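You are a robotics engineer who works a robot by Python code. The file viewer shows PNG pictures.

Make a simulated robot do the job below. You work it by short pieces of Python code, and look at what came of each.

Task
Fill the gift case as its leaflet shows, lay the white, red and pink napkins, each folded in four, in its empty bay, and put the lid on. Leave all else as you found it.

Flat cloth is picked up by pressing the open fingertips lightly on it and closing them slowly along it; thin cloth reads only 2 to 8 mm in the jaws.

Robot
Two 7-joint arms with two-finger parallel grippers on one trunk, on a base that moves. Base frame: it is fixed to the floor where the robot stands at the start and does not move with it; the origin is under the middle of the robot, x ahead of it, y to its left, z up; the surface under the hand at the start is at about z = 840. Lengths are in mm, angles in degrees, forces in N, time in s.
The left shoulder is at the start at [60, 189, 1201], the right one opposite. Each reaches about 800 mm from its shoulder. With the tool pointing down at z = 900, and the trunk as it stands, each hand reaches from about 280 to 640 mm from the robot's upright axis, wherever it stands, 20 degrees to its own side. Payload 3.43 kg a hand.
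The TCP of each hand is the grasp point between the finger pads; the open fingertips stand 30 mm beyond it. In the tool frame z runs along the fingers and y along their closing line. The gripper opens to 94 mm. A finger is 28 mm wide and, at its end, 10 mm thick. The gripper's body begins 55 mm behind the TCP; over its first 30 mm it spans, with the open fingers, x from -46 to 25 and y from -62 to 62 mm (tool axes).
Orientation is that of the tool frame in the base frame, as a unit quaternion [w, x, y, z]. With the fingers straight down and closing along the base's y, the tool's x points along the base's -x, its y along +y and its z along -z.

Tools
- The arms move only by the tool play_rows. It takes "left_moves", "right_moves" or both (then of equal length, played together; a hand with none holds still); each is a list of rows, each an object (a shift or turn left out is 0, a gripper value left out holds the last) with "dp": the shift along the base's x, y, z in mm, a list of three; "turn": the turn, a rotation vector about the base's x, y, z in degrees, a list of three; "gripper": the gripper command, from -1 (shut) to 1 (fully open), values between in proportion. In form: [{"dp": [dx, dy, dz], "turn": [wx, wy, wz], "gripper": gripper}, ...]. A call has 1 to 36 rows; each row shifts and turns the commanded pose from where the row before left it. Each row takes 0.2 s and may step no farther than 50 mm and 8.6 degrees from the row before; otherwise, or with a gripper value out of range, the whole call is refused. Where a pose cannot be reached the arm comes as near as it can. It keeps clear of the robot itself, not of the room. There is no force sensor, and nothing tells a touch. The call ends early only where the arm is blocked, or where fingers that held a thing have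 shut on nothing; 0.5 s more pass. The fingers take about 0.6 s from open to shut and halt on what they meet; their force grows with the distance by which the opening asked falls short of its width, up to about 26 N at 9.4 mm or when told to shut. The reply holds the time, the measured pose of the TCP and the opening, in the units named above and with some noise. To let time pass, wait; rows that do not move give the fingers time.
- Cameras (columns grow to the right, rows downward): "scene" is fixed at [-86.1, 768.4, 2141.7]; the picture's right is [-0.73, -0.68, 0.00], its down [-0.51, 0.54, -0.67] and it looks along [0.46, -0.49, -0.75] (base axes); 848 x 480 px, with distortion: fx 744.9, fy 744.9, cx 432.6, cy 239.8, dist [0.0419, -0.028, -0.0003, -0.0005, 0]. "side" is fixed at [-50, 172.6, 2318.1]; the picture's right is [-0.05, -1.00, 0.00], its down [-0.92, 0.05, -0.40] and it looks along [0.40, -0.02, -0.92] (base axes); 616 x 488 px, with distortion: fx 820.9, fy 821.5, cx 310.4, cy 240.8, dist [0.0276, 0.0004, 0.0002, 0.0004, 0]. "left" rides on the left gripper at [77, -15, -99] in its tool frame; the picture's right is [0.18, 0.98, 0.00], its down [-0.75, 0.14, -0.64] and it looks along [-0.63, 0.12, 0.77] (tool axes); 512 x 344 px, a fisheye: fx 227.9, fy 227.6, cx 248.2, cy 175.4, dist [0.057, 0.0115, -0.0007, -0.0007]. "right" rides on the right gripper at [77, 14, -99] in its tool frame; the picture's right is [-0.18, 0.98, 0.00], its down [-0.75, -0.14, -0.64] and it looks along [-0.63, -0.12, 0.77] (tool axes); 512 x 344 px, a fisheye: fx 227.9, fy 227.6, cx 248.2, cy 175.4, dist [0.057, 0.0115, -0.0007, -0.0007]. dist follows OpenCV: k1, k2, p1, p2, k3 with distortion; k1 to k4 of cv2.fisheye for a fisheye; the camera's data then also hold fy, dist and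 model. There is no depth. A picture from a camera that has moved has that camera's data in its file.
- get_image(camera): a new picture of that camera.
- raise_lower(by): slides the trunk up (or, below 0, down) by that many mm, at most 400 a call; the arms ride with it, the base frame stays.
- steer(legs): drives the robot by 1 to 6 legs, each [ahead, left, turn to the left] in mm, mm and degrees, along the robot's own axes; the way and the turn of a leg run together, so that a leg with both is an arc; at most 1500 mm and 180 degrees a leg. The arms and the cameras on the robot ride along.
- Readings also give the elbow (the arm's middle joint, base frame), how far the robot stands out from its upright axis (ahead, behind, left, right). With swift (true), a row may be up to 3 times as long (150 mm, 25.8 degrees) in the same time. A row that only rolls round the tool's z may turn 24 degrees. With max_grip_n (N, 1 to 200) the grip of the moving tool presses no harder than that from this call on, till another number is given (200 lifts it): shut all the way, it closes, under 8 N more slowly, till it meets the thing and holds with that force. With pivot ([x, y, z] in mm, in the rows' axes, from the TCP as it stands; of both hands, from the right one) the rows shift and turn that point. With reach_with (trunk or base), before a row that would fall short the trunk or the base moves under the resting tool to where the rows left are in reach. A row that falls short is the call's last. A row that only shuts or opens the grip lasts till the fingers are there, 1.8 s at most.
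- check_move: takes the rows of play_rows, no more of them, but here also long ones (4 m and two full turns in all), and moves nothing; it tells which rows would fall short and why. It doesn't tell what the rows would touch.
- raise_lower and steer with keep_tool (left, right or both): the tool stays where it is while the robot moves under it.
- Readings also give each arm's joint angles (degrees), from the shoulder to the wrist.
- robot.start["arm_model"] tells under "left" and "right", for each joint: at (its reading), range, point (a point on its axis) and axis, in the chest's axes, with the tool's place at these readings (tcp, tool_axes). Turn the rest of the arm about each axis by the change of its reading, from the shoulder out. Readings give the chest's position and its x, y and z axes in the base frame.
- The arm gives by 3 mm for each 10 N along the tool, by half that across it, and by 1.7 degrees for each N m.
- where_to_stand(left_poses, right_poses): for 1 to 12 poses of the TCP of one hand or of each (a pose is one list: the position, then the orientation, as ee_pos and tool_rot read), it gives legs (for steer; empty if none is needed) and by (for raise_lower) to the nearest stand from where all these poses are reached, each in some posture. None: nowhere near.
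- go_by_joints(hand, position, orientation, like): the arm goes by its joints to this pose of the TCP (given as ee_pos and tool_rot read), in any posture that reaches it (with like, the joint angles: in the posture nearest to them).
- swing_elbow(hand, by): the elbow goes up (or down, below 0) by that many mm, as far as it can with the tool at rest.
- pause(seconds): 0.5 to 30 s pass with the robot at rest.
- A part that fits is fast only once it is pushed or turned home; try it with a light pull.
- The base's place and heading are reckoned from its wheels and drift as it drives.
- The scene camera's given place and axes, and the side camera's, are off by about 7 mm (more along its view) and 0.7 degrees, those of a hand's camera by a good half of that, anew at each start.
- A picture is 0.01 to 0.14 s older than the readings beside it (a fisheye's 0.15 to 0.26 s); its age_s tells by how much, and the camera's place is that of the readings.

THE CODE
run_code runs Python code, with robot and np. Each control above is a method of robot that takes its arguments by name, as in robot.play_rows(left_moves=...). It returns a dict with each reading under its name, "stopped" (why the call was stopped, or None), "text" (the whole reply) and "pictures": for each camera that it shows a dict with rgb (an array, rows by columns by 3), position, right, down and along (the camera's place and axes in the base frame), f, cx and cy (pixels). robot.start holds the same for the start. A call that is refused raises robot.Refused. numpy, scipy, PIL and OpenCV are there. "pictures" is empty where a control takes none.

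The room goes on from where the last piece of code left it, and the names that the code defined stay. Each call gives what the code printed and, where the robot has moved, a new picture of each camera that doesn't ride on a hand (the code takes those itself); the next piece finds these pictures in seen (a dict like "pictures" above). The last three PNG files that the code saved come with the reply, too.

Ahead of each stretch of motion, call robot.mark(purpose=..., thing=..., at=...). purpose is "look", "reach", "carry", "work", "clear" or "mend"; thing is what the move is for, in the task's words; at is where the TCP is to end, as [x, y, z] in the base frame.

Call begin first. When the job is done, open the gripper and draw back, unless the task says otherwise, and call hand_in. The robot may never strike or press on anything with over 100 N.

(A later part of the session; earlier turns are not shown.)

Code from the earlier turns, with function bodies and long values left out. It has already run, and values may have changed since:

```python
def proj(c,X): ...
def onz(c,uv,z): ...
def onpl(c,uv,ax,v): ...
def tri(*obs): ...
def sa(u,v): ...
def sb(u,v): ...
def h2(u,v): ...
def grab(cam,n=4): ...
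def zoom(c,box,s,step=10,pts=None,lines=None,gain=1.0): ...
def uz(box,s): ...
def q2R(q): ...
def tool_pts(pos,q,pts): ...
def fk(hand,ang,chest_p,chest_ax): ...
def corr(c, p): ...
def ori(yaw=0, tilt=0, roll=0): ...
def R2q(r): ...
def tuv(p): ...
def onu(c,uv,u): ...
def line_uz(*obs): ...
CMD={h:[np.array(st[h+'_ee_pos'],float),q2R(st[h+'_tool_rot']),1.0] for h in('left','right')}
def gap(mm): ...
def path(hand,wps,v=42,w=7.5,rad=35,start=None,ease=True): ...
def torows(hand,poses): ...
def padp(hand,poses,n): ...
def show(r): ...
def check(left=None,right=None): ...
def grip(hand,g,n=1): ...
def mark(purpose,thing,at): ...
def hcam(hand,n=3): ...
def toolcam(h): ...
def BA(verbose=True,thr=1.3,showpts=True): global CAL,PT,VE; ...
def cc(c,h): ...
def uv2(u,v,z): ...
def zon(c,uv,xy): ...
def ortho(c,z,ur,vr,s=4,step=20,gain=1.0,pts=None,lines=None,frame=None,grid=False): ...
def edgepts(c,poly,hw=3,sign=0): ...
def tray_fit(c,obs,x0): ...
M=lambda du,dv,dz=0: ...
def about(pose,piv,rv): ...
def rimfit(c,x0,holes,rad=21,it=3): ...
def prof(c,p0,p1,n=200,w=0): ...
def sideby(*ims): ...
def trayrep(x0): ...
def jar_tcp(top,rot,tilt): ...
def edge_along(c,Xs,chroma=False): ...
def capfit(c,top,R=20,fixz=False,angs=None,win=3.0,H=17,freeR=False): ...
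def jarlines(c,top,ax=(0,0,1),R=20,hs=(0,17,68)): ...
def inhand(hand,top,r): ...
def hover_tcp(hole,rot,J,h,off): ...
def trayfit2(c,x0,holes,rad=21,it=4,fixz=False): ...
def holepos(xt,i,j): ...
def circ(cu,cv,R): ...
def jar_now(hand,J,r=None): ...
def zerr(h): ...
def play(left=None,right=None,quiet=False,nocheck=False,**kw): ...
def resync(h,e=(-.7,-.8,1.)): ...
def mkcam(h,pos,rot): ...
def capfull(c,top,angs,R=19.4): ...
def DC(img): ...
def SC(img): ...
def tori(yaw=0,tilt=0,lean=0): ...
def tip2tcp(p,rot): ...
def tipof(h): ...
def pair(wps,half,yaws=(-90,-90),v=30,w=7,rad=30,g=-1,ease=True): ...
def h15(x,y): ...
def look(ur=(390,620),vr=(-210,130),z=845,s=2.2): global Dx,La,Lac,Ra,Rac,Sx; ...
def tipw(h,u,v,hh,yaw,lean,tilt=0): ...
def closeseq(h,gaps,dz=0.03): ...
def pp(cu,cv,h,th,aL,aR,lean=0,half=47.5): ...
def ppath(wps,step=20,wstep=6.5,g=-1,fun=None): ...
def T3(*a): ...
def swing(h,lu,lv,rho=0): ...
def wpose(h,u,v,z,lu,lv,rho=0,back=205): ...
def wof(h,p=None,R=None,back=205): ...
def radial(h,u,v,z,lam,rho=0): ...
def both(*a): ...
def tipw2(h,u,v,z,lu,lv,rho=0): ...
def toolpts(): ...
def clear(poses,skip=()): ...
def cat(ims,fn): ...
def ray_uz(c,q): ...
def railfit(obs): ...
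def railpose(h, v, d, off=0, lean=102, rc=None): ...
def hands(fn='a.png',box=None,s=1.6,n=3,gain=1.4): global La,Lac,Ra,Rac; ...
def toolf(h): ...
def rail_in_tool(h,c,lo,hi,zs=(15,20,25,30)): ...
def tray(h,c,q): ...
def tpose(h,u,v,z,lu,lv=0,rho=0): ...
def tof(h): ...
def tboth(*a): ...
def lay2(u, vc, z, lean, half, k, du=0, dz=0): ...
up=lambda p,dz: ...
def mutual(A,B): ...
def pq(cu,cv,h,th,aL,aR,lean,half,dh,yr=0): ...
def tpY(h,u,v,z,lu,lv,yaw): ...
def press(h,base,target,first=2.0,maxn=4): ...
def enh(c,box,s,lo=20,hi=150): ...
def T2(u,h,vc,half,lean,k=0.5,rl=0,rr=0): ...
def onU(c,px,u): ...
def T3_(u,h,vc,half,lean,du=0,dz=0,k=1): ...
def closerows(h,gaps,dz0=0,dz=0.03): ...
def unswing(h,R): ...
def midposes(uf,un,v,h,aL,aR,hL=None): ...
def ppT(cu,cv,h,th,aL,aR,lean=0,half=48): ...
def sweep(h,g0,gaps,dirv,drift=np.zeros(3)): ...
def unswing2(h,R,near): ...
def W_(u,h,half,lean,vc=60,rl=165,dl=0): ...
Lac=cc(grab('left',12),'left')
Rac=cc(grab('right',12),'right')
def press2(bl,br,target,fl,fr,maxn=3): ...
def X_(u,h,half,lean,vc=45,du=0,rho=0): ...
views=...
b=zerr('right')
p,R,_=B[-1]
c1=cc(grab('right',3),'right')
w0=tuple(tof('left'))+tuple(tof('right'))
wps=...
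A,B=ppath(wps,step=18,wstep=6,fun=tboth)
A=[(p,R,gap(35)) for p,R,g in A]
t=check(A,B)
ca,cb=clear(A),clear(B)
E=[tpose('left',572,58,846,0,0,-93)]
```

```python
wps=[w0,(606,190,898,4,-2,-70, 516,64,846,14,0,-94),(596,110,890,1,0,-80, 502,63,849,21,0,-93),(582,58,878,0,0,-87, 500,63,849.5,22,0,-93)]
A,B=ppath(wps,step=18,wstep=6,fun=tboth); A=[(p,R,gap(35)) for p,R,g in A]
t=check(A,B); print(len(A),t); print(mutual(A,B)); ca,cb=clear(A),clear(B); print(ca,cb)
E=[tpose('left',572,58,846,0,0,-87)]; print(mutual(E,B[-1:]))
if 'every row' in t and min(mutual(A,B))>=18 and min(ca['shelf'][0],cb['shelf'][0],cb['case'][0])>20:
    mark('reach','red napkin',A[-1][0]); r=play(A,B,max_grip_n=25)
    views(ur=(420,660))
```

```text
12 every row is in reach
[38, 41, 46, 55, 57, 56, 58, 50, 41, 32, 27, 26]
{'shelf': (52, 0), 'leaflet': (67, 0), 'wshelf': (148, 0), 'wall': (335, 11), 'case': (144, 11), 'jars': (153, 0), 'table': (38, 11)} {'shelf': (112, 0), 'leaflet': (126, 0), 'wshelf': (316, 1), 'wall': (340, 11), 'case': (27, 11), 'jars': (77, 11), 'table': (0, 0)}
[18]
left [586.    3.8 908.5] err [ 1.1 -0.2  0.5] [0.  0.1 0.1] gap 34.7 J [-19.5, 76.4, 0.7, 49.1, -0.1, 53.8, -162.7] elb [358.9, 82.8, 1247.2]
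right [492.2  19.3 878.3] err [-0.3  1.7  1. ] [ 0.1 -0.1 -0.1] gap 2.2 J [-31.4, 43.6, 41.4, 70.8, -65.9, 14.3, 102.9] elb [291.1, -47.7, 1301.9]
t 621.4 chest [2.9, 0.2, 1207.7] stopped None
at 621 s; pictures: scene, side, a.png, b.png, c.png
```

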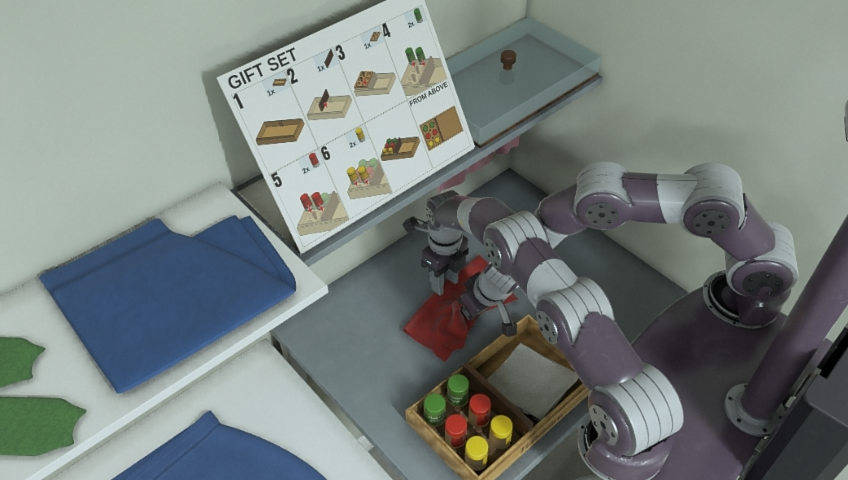

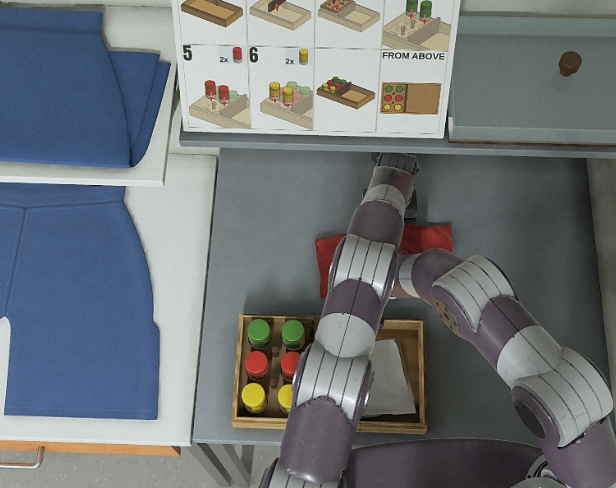

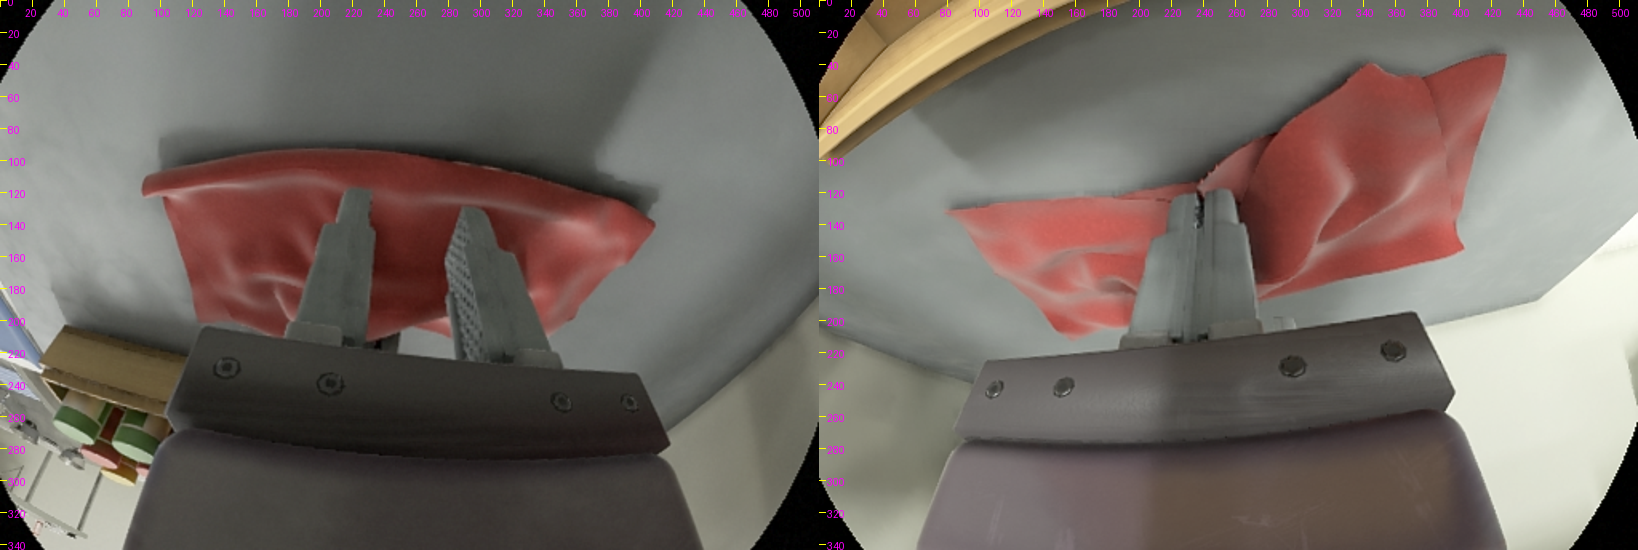

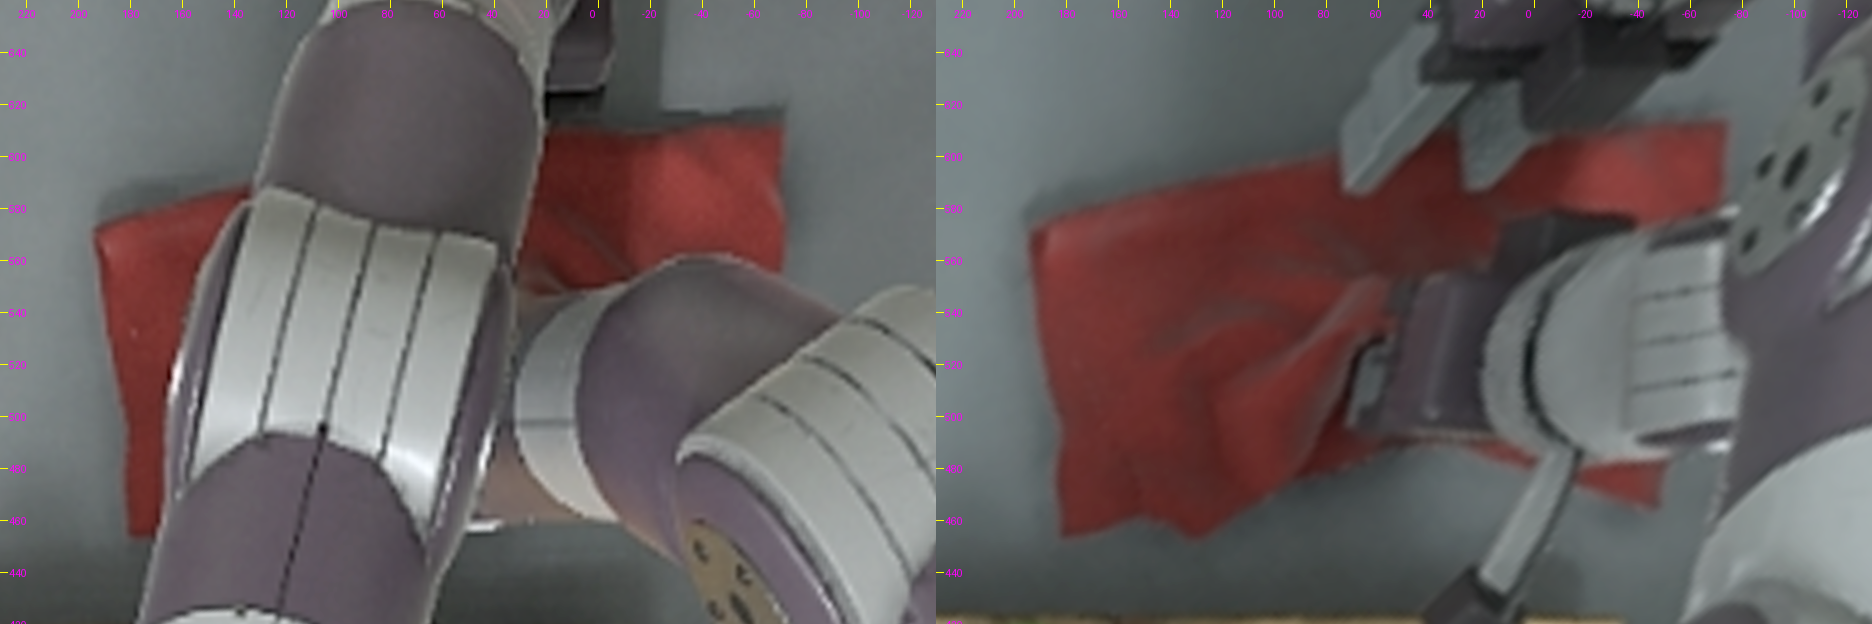

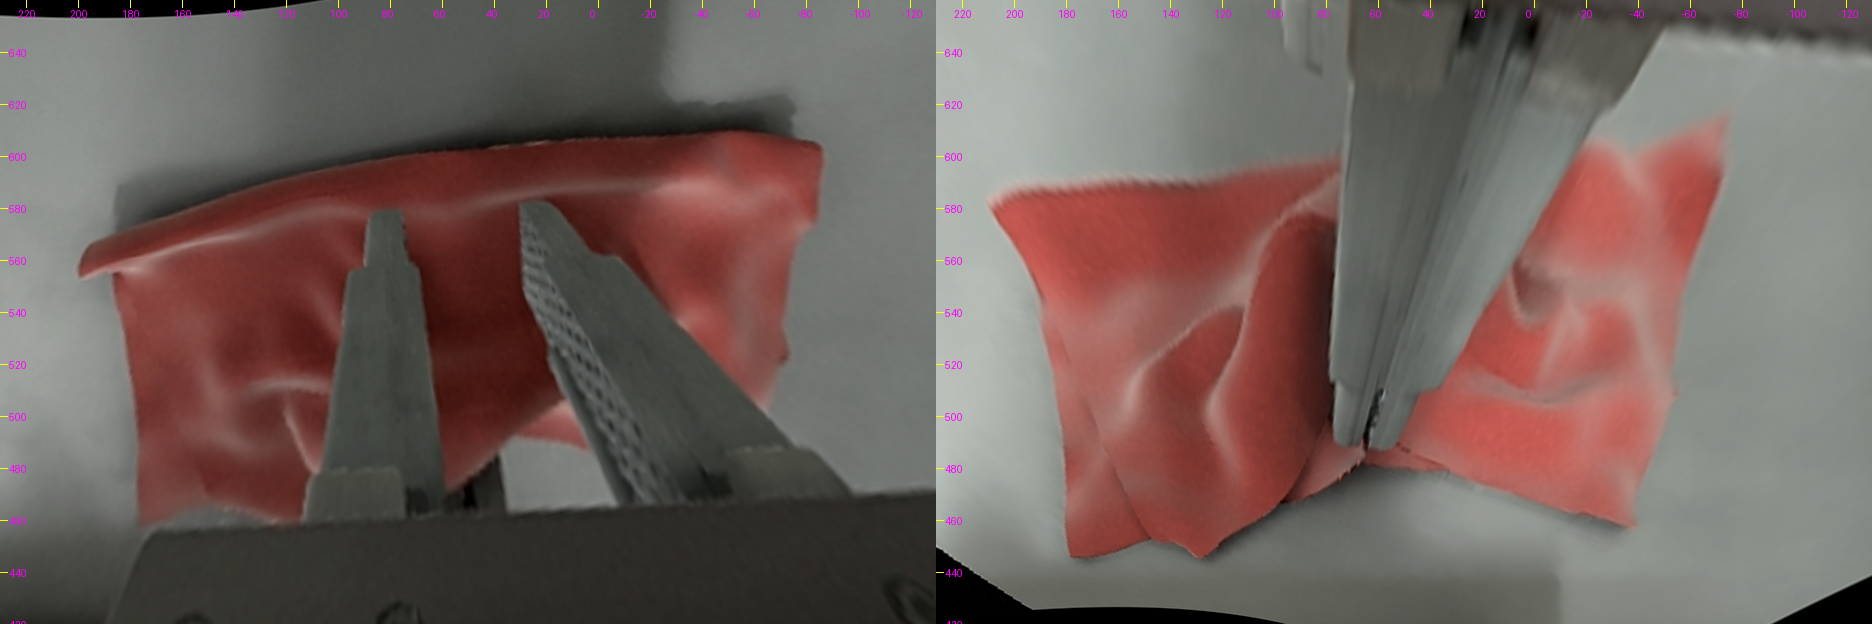

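```python
A=path('left',[tpose('left',576,58,860,0,0,-86),tpose('left',575,58,847,0,0,-85)],v=12); A=[(p,R,gap(35)) for p,R,g in A]
print(check(A,None),mutual(A,[tuple(CMD['right'])]))
mark('work','red napkin',A[-1][0]); r=play(A,None,max_grip_n=25)
b=zerr('left'); press('left',min(b,0.9),0.8,first=3.8,maxn=3)
hands('a.png'); print(tof('left'))
```

```text
left hand would fall short: row 3, 4 (row 3: the arm would meet the other arm; short by 8.0 mm and 1.0 degrees; the last pose is in reach with the trunk moved by -50.0 mm; with reach_with the robot looks for a place from which the rows are in reach) [21, 14, 16, 19]
Traceback (most recent call last):
  File "code285", line 3, in <module>
    mark('work','red napkin',A[-1][0]); r=play(A,None,max_grip_n=25)
                                          ~~~~^^^^^^^^^^^^^^^^^^^^^^
  File "code51", line 7, in play
    if 'every row' not in t: raise RuntimeError(t)
                             ^^^^^^^^^^^^^^^^^^^^^
RuntimeError: left hand would fall short: row 3, 4 (row 3: the arm would meet the other arm; short by 8.0 mm and 1.0 degrees; the last pose is in reach with the trunk moved by -50.0 mm; with reach_with the robot looks for a place from which the rows are in reach)
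at 621 s; pictures: scene, side
```

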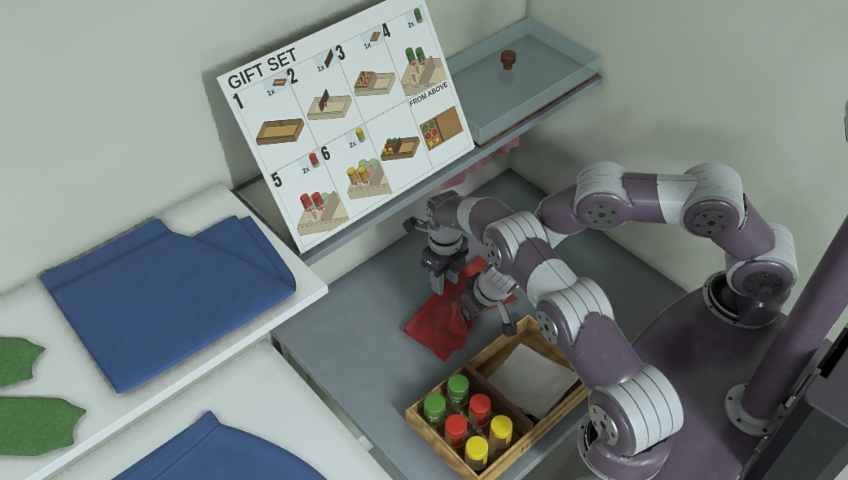

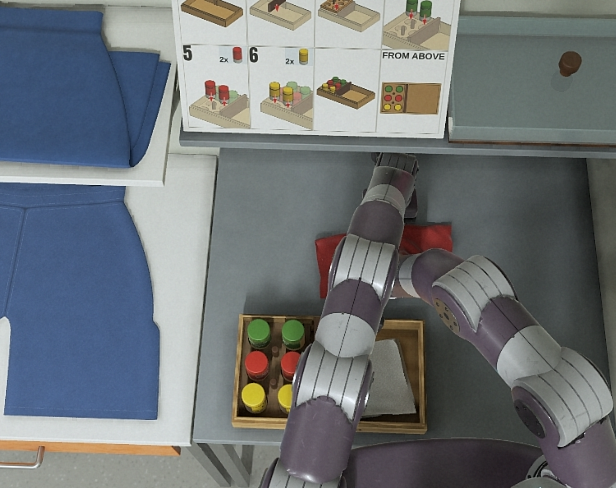

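```python
w0=tuple(tof('left'))+tuple(tof('right'))
for lu,lv,us in [(22,10,576),(18,10,582),(18,14,582),(16,10,586),(20,16,578),(14,6,590)]:
    rr=(500,63,850.5,lu,lv,-93)
    wps=[w0,(us,58,862,0,0,-87)+rr,(us,58,843,0,0,-87)+rr,(us+34,58,845,7,0,-87)+rr]
    A,B=ppath(wps,step=12,wstep=6,fun=tboth); A=[(p,R,gap(35)) for p,R,g in A]
    print(lu,lv,us,check(A,B)[:110],min(mutual(A,B)),clear(B)['case'])
```

```text
22 10 576 every row is in reach 18 (22, 7)
18 10 582 every row is in reach 17 (28, 0)
18 14 582 every row is in reach 19 (28, 8)
16 10 586 every row is in reach 17 (29, 0)
20 16 578 every row is in reach 20 (21, 3)
14 6 590 every row is in reach 16 (31, 0)
at 621 s; pictures: scene, side
```

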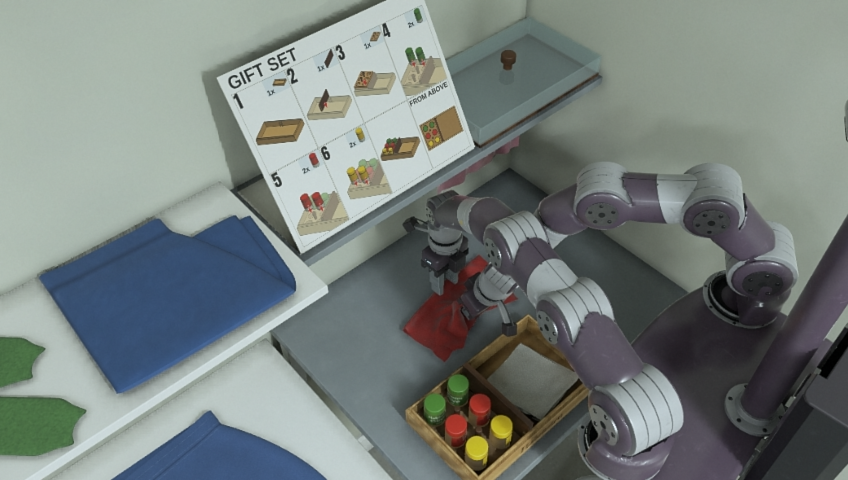

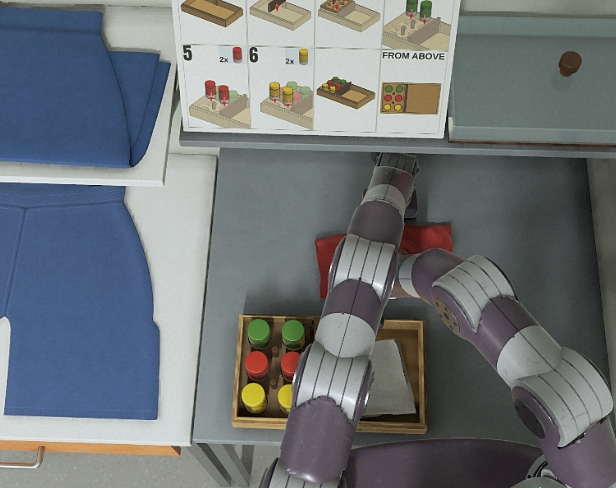

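```python
rr=(500,63,850.5,19,9,-93); us=581
A,B=ppath([w0,(us,58,862,0,0,-87)+rr,(us,58,847,0,0,-87)+rr],step=12,wstep=4,fun=tboth); A=[(p,R,gap(35)) for p,R,g in A]
print(check(A,B),mutual(A,B))
mark('work','red napkin',A[-1][0]); r=play(A,B,max_grip_n=25)
b=zerr('left'); press('left',min(b,0.9),0.8,first=3.8,maxn=3)
hands('a.png'); print(tof('left'))
```

```text
every row is in reach [23, 18, 17, 20, 21, 19]
left [584.4   4.1 878.7] err [0.5 0.  1.7] [0.  0.1 0.1] gap 34.7 J [-19.5, 80.5, 1.0, 46.3, 0.0, 52.2, -162.7] elb [360.0, 82.0, 1224.0]
right [493.4  14.1 879.8] err [-0.2  1.2  1.3] [-0.1  0.2 -0.1] gap 2.2 J [-26.2, 42.9, 39.5, 75.6, -64.7, 2.5, 98.8] elb [301.9, -69.8, 1311.0]
t 623.8 chest [2.8, -0.1, 1207.7] stopped None
left cmd 873.2 rep 874.9 over 0.8
[581.   58.  843.2   0.    0.  -87. ]
at 625 s; pictures: scene, side, a.png
```

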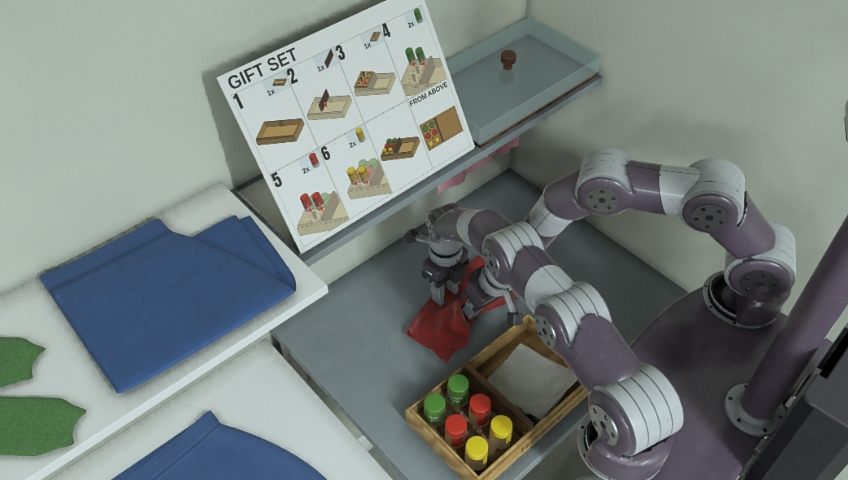

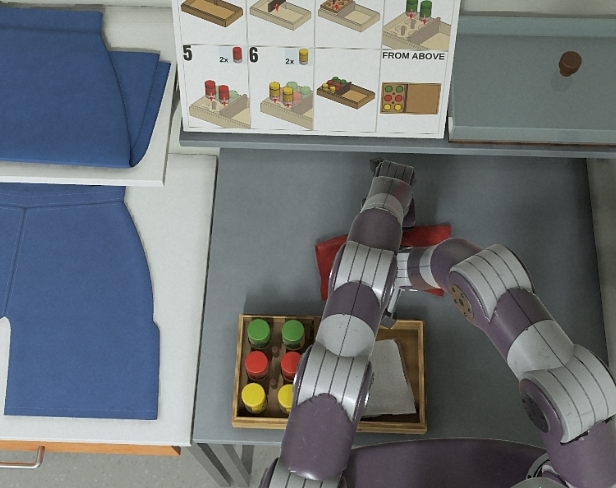

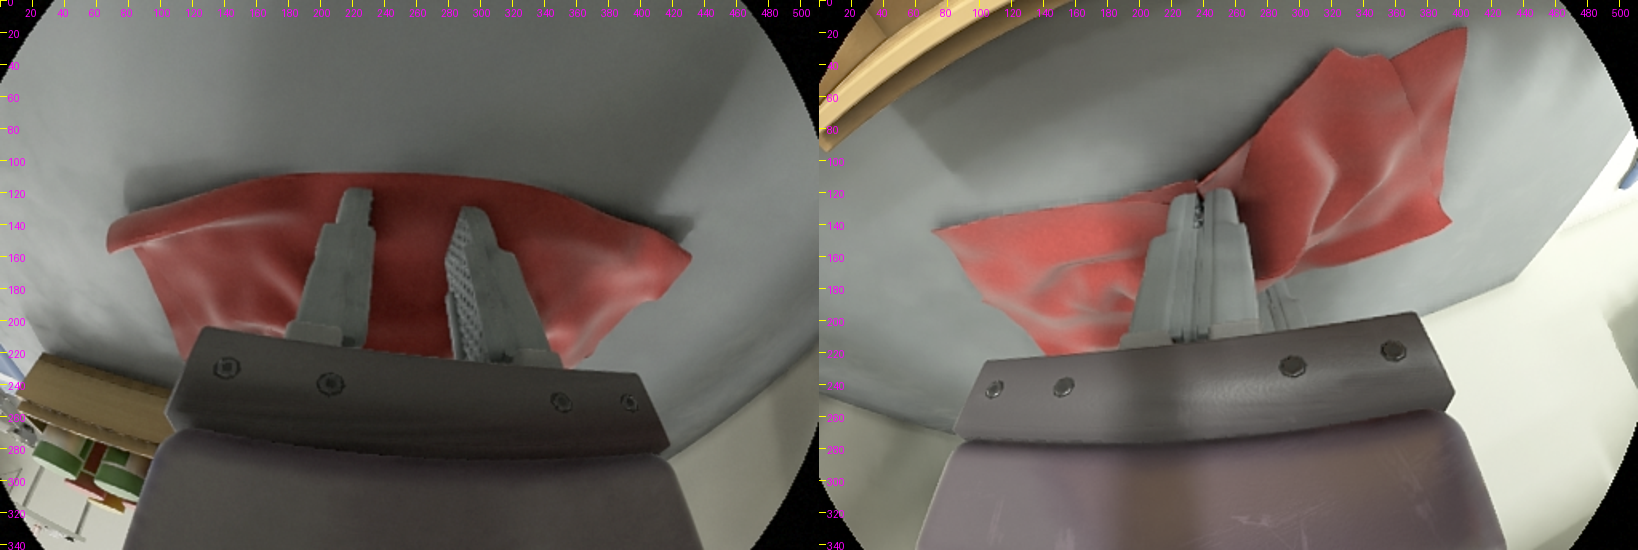

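```python
n=7
A=[tpose('left',581+28*(i+1)/n,58,843.2+1.2*(i+1)/n,5.5*(i+1)/n,0,-87)+(gap(35),) for i in range(n)]
print(check(A,None),mutual(A,[tuple(CMD['right'])]))
mark('work','red napkin',A[-1][0]); r=play(A,None,max_grip_n=25)
views(ur=(420,660))
```

```text
every row is in reach [20, 22, 24, 26, 28, 31, 33]
left [609.3   1.8 875.8] err [0.4 0.  1.5] [-0.1  0.1  0.1] gap 34.7 J [-19.3, 83.0, 0.1, 42.7, -1.8, 48.8, -161.7] elb [361.0, 83.2, 1212.0]
right [493.7  14.1 879.9] err [0.1 1.2 1.4] [-0.1  0.2 -0.1] gap 2.2 J [-26.2, 42.9, 39.6, 75.5, -64.7, 2.5, 98.9] elb [301.9, -69.8, 1311.0]
t 626.4 chest [2.8, -0.1, 1207.7] stopped None
at 626 s; pictures: scene, side, a.png, b.png, c.png
```

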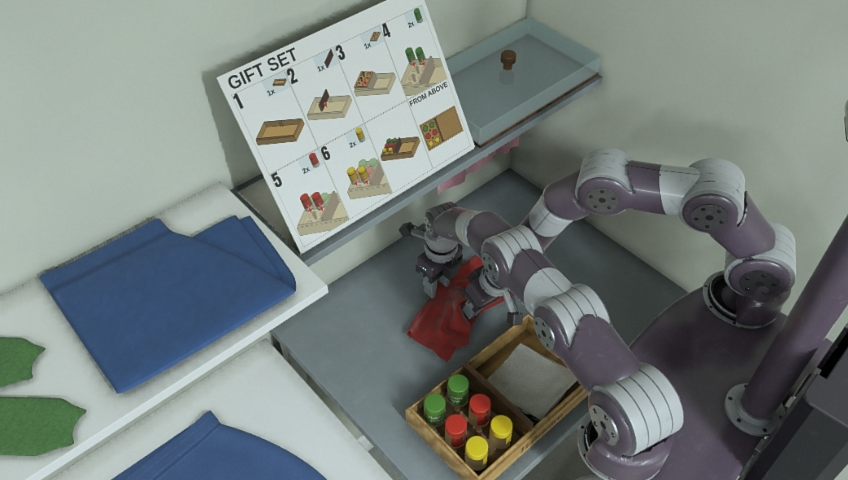

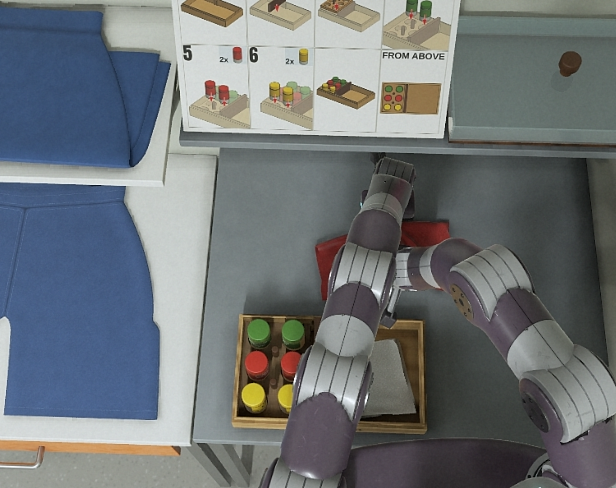

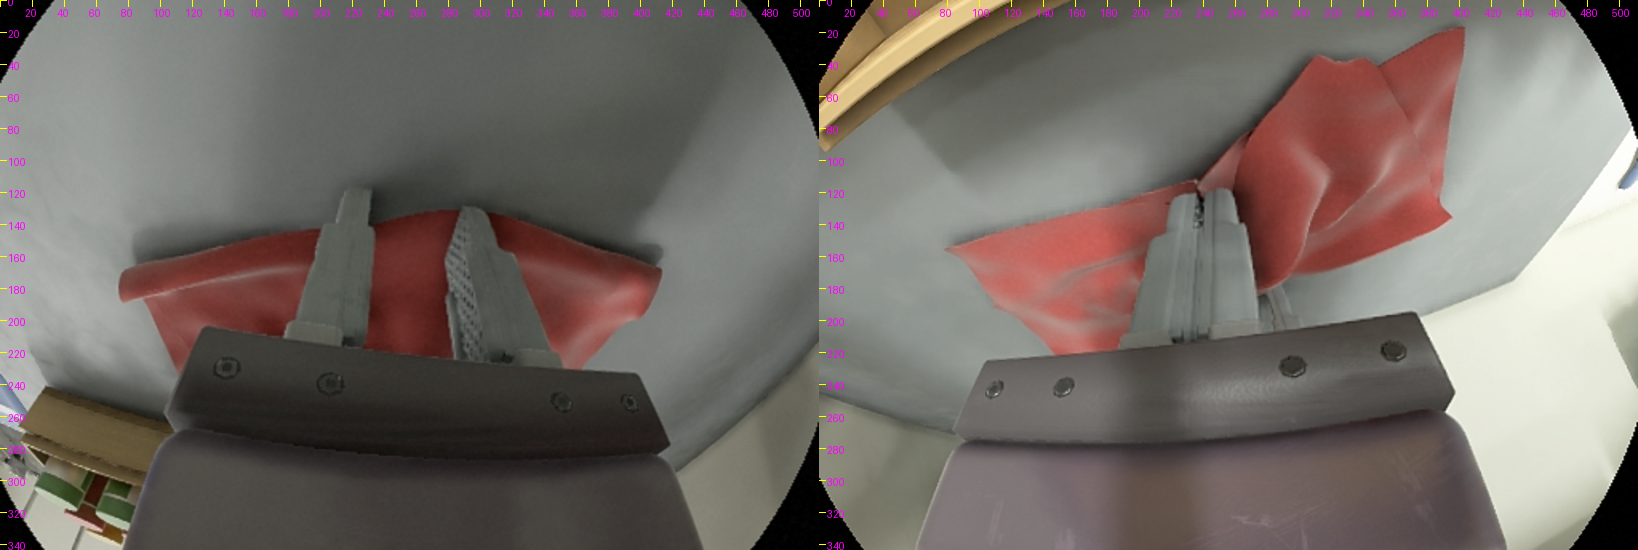

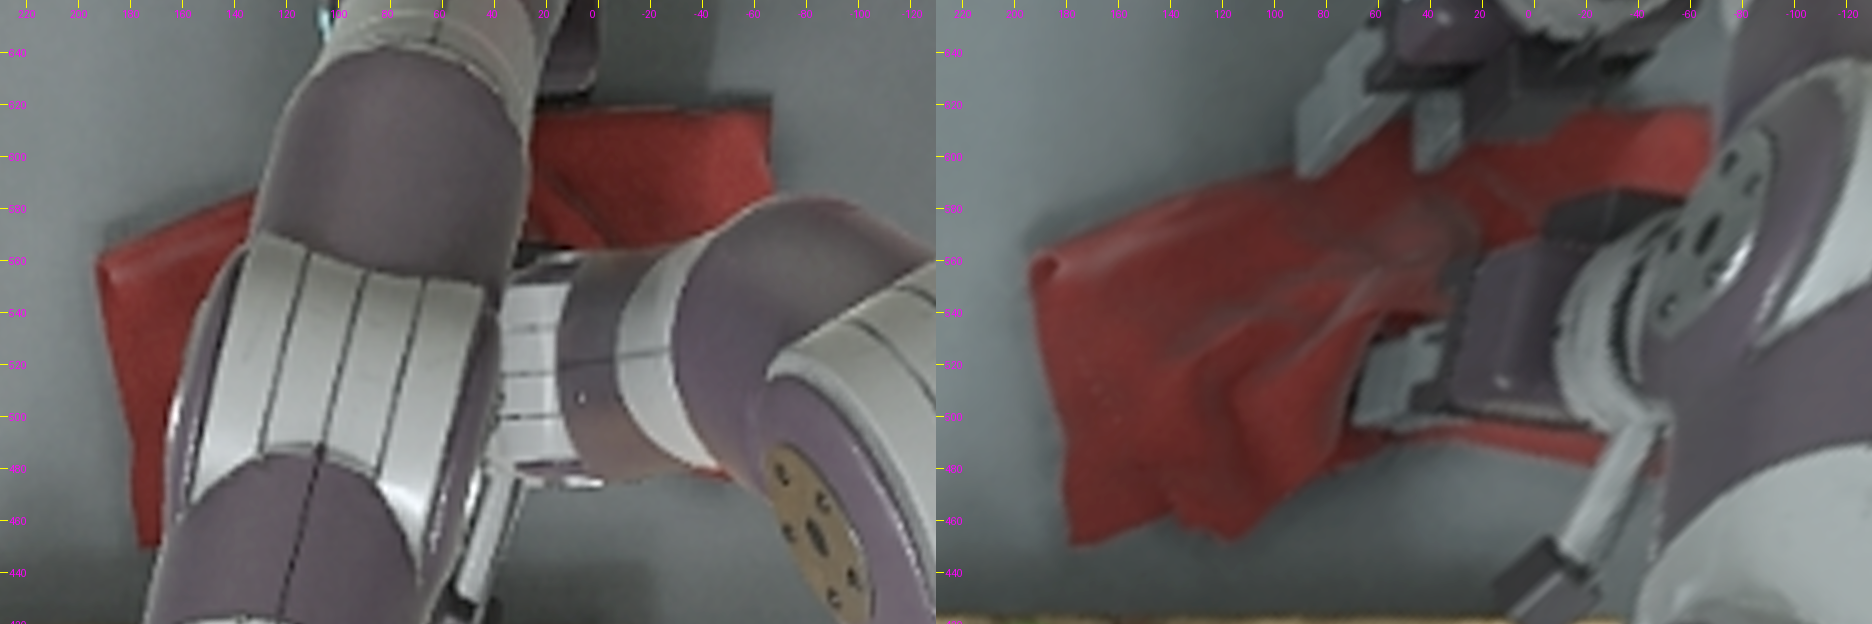

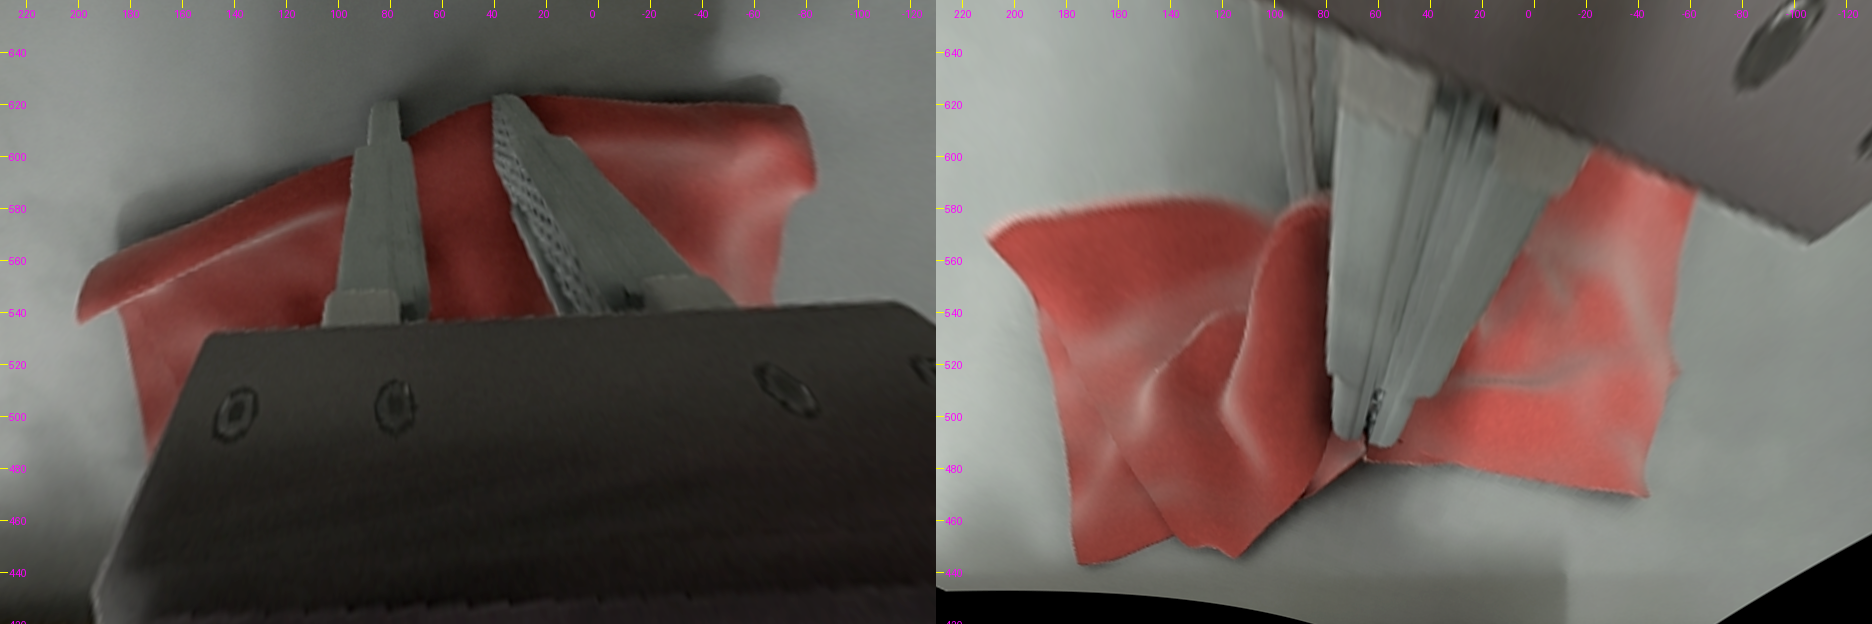

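```python
A=[tpose('left',606,58,847,5,-0.5,-87)+(gap(35),),tpose('left',601,57,846.5,4,-1,-87)+(gap(35),),tpose('left',601,57,842.4,4,-1,-87)+(gap(35),)]
mark('reach','red napkin',A[-1][0]); r=play(A,None,max_grip_n=25)
print(zerr('left'))
r=play(closerows('left',[31,27,23,19,15],dz0=-0.1),None,max_grip_n=25)
c1=cc(grab('left',3),'left')
cat([zoom(c1,(170,80,350,210),5,10,gain=1.4)],'b.png')
```

```text
left [602.7   2.  875.7] err [1.  0.  3.4] [0.1 0.  0. ] gap 34.7 J [-19.1, 82.6, 0.3, 43.2, -0.1, 49.7, -163.0] elb [361.9, 84.0, 1214.1]
right [493.   14.1 880. ] err [-0.6  1.2  1.5] [-0.1  0.2 -0.1] gap 2.2 J [-26.2, 43.0, 39.5, 75.5, -64.7, 2.5, 98.8] elb [303.1, -69.9, 1311.0]
t 627.3 chest [2.3, -0.0, 1207.8] stopped None
3.377643926803671
left [602.6   1.8 875.7] err [ 0.9 -0.2  3.6] [ 0.1 -0.2  0.1] gap 13.1 J [-19.2, 82.1, 0.7, 43.9, -0.2, 48.9, -162.9] elb [360.9, 83.9, 1216.0]
right [493.3  14.2 879.9] err [-0.3  1.3  1.4] [-0.1  0.2 -0.1] gap 2.2 J [-26.1, 43.0, 39.4, 75.6, -64.7, 2.5, 98.8] elb [303.1, -69.9, 1311.0]
t 634.2 chest [2.6, -0.0, 1207.7] stopped None
at 634 s; pictures: scene, side, b.png
```

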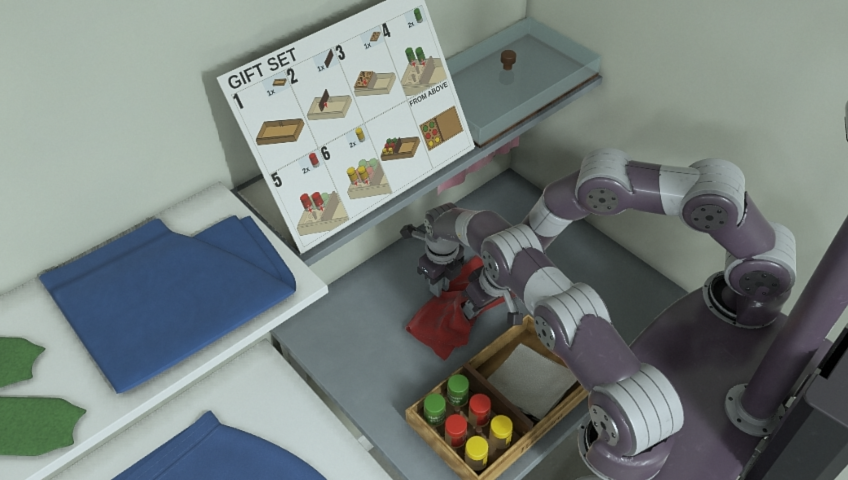

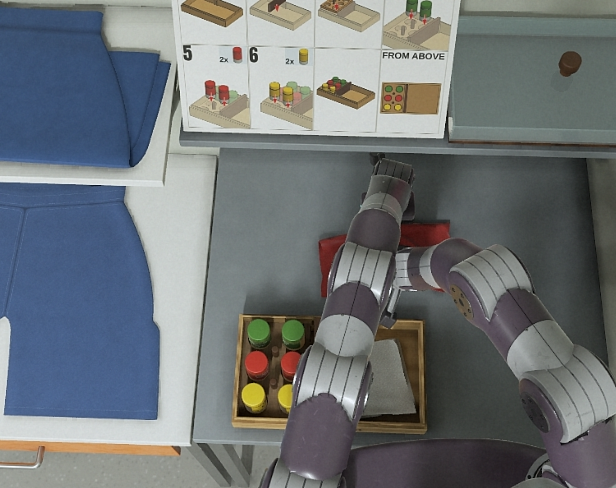

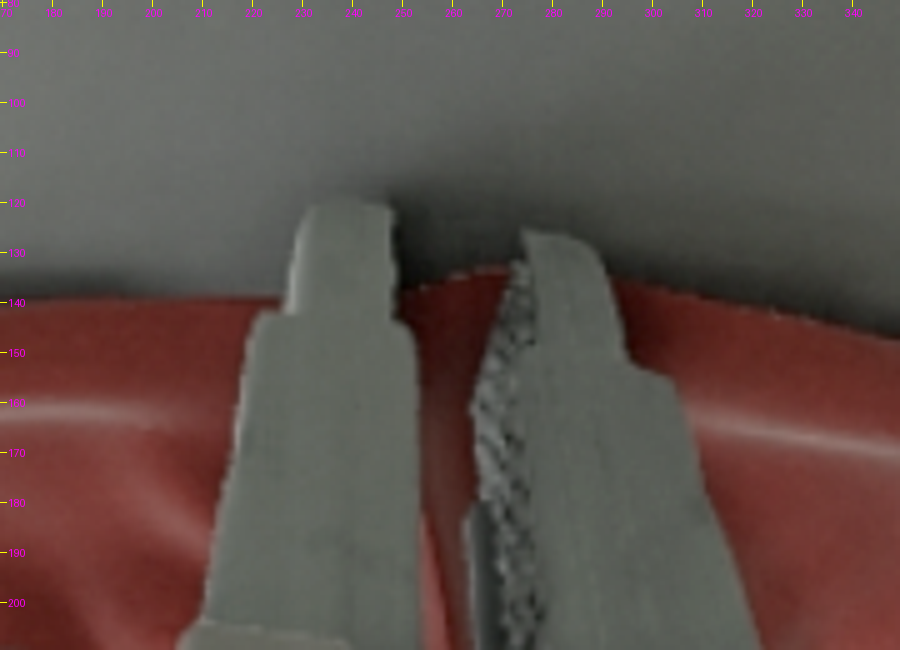

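```python
p,R,g=CMD['left']
r=play([(p+np.array([0,0,0.5]),R,gap(8)),(p+np.array([0,0,1.0]),R,-1),(p+np.array([0,0,1.4]),R,-1)],None,max_grip_n=25)
hands('a.png')
cat([zoom(Lac,(170,80,350,210),5,10,gain=1.4)],'b.png')
```

```text
left [603.2   0.6 878.9] err [ 1.5 -1.4  5.4] [ 0.1 -0.1  0.1] gap 1.8 J [-19.2, 82.1, 0.4, 43.6, -0.2, 49.6, -162.8] elb [360.9, 83.9, 1216.0]
right [493.2  13.9 879.8] err [-0.4  1.   1.3] [-0.1  0.2 -0.1] gap 2.2 J [-26.1, 43.1, 39.4, 75.5, -64.7, 2.5, 98.8] elb [303.1, -70.1, 1310.3]
t 635.2 chest [2.1, -0.2, 1207.7] stopped None
at 635 s; pictures: scene, side, a.png, b.png
```

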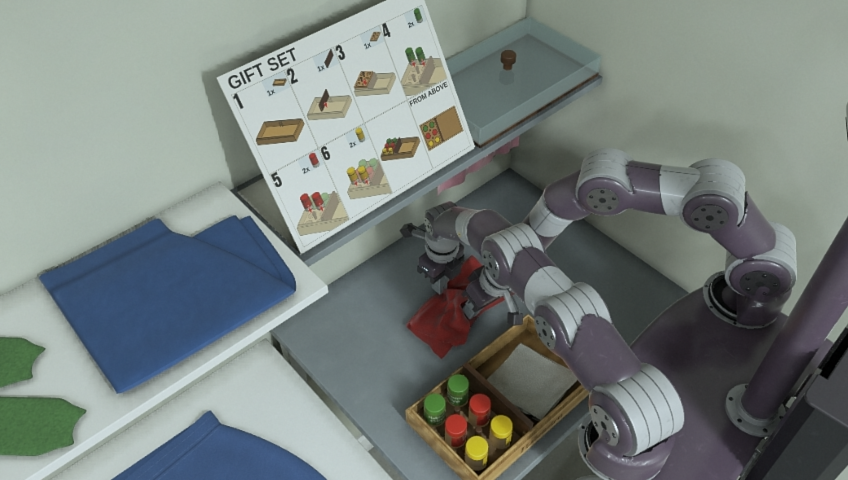

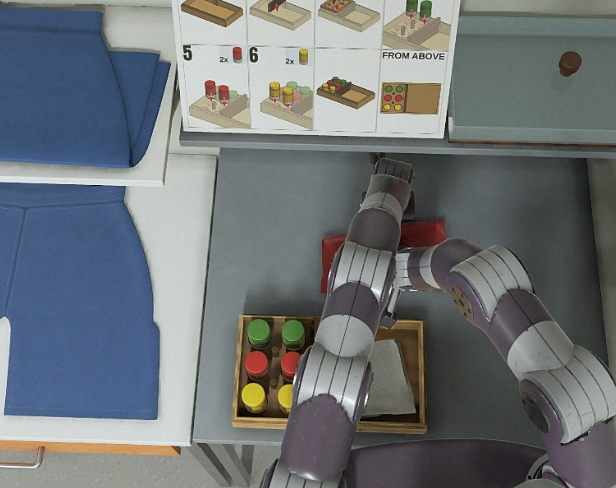

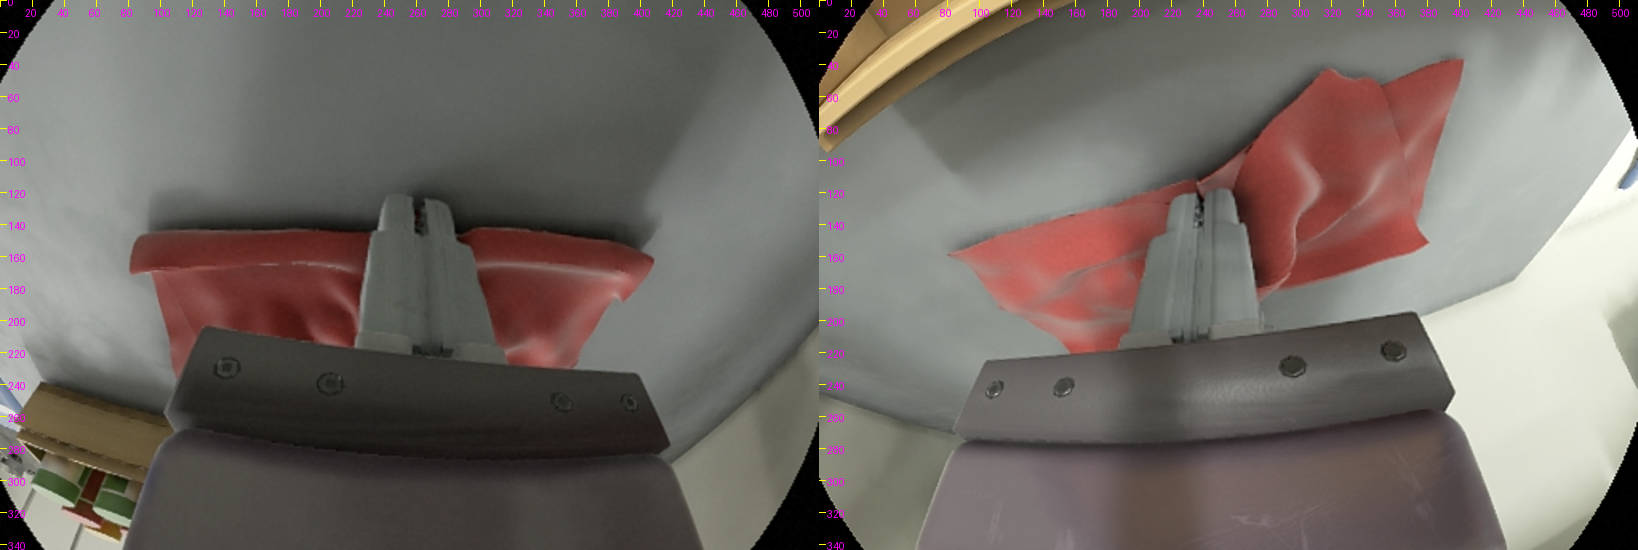

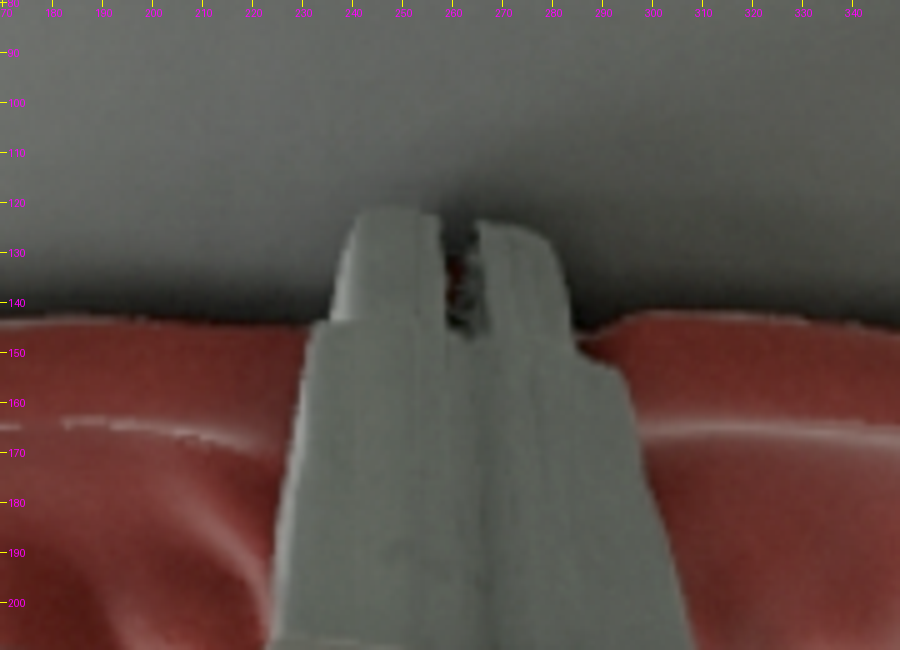

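```python
def asT(ps):
    o=[]
    for h,(p,R) in zip(('left','right'),ps):
        o+=list(tuv(p+30*R.apply([0,0,1])))+list(unswing2(h,R,-60))
    return tuple(o)
for a in [(495,49,51.3,0,-1,15,0,48),(489,50,73,10,-1,15,8,47.5),(483,53,108,25,-1,13,15,47.5),(473,64,136,52,-1,13,14,47.5),(450,88,152,90,-1,12,11,47.5),(405,88,140,90,-1,12,10,47.5),(257,33,3,90,-1,12,0,47.5)]:
    print(np.round(asT(ppT(*a)),1))
w0=tuple(tof('left'))+tuple(tof('right'))
wps=[w0,(599,57,860,4,0,-87, 499,63,860,19,8,-93),(575,56,882,2,0,-87, 476,62,879,17,5,-93),(548,54,896,0,0,-87, 450,60,892,14,2,-92)]
A,B=ppath(wps,step=14,wstep=4,fun=tboth)
t=check(A,B); print(len(A),t); print(mutual(A,B)); ca,cb=clear(A),clear(B); print(ca,cb)
```

```text
[544.   49.  894.8  -1.    0.  -90.  446.   53.  891.3  15.    0.  -90. ]
[536.8  58.2 916.5   7.   -0.2 -80.  441.2  45.8 913.   22.8   2.6 -79.8]
[527.   73.1 951.5  14.1  -0.4 -65.1 439.   36.9 948.   26.7   5.7 -64.3]
[503.2 101.4 979.5  13.4  -0.8 -38.1 442.8  30.6 976.   21.9  10.5 -36.7]
[451.  135.5 995.5  11.   -1.   -0.1 449.   44.5 992.   10.8  12.1   1.2]
[406.  135.5 983.5  10.   -1.   -0.1 404.   44.5 980.    9.9  12.1   1.1]
[258.   80.5 846.5  -0.   -1.   -0.  256.  -10.5 843.    0.   12.    0. ]
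8 every row is in reach
[28, 28, 28, 28, 29, 27, 25, 24]
{'shelf': (57, 7), 'leaflet': (72, 7), 'wshelf': (307, 6), 'wall': (331, 7), 'case': (126, 7), 'jars': (142, 7), 'table': (7, 0)} {'shelf': (129, 3), 'leaflet': (138, 5), 'wshelf': (323, 7), 'wall': (315, 0), 'case': (29, 7), 'jars': (82, 7), 'table': (5, 0)}
at 635 s; pictures: scene, side
```

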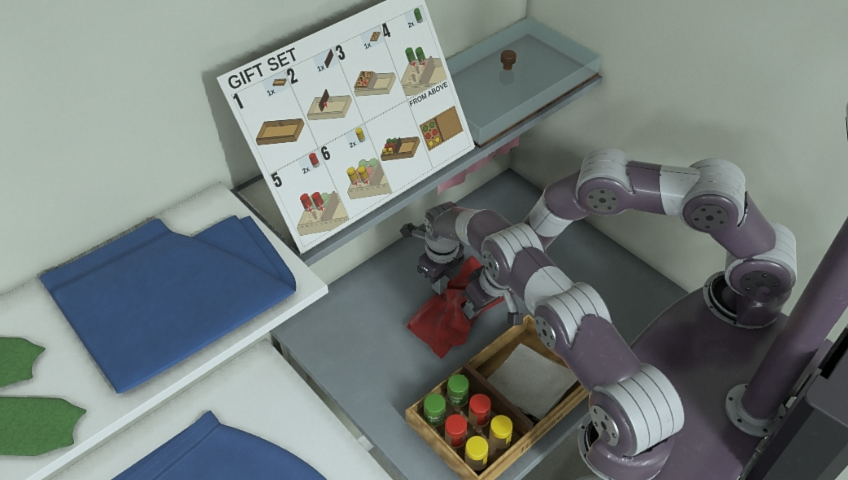

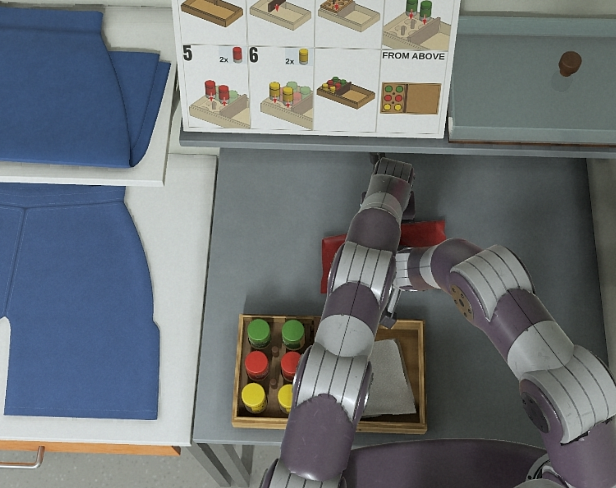

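```python
mark('work','red napkin',B[-1][0]); r=play(A,B,max_grip_n=25)
hands('a.png')
S=SC(grab('scene',4)); D=DC(grab('side',4))
cat([zoom(S,(390,240,550,380),5.4,20,gain=1.3),zoom(D,(310,200,470,340),5.4,20,gain=1.3)],'b.png')
```

```text
left [550.9   2.6 927.1] err [ 0.3 -0.6  1.1] [ 0.1 -0.1  0.2] gap 1.8 J [-20.9, 63.8, 7.2, 63.0, -0.2, 45.7, -161.0] elb [344.0, 79.9, 1297.0]
right [445.9  19.  921.6] err [-0.4  1.2  0.5] [ 0.  -0.1 -0.2] gap 2.2 J [-31.7, 46.1, 14.5, 100.3, -47.2, 9.5, 85.2] elb [289.1, -47.0, 1366.1]
t 637.3 chest [3.0, -0.0, 1208.0] stopped None
at 637 s; pictures: scene, side, a.png, b.png
```

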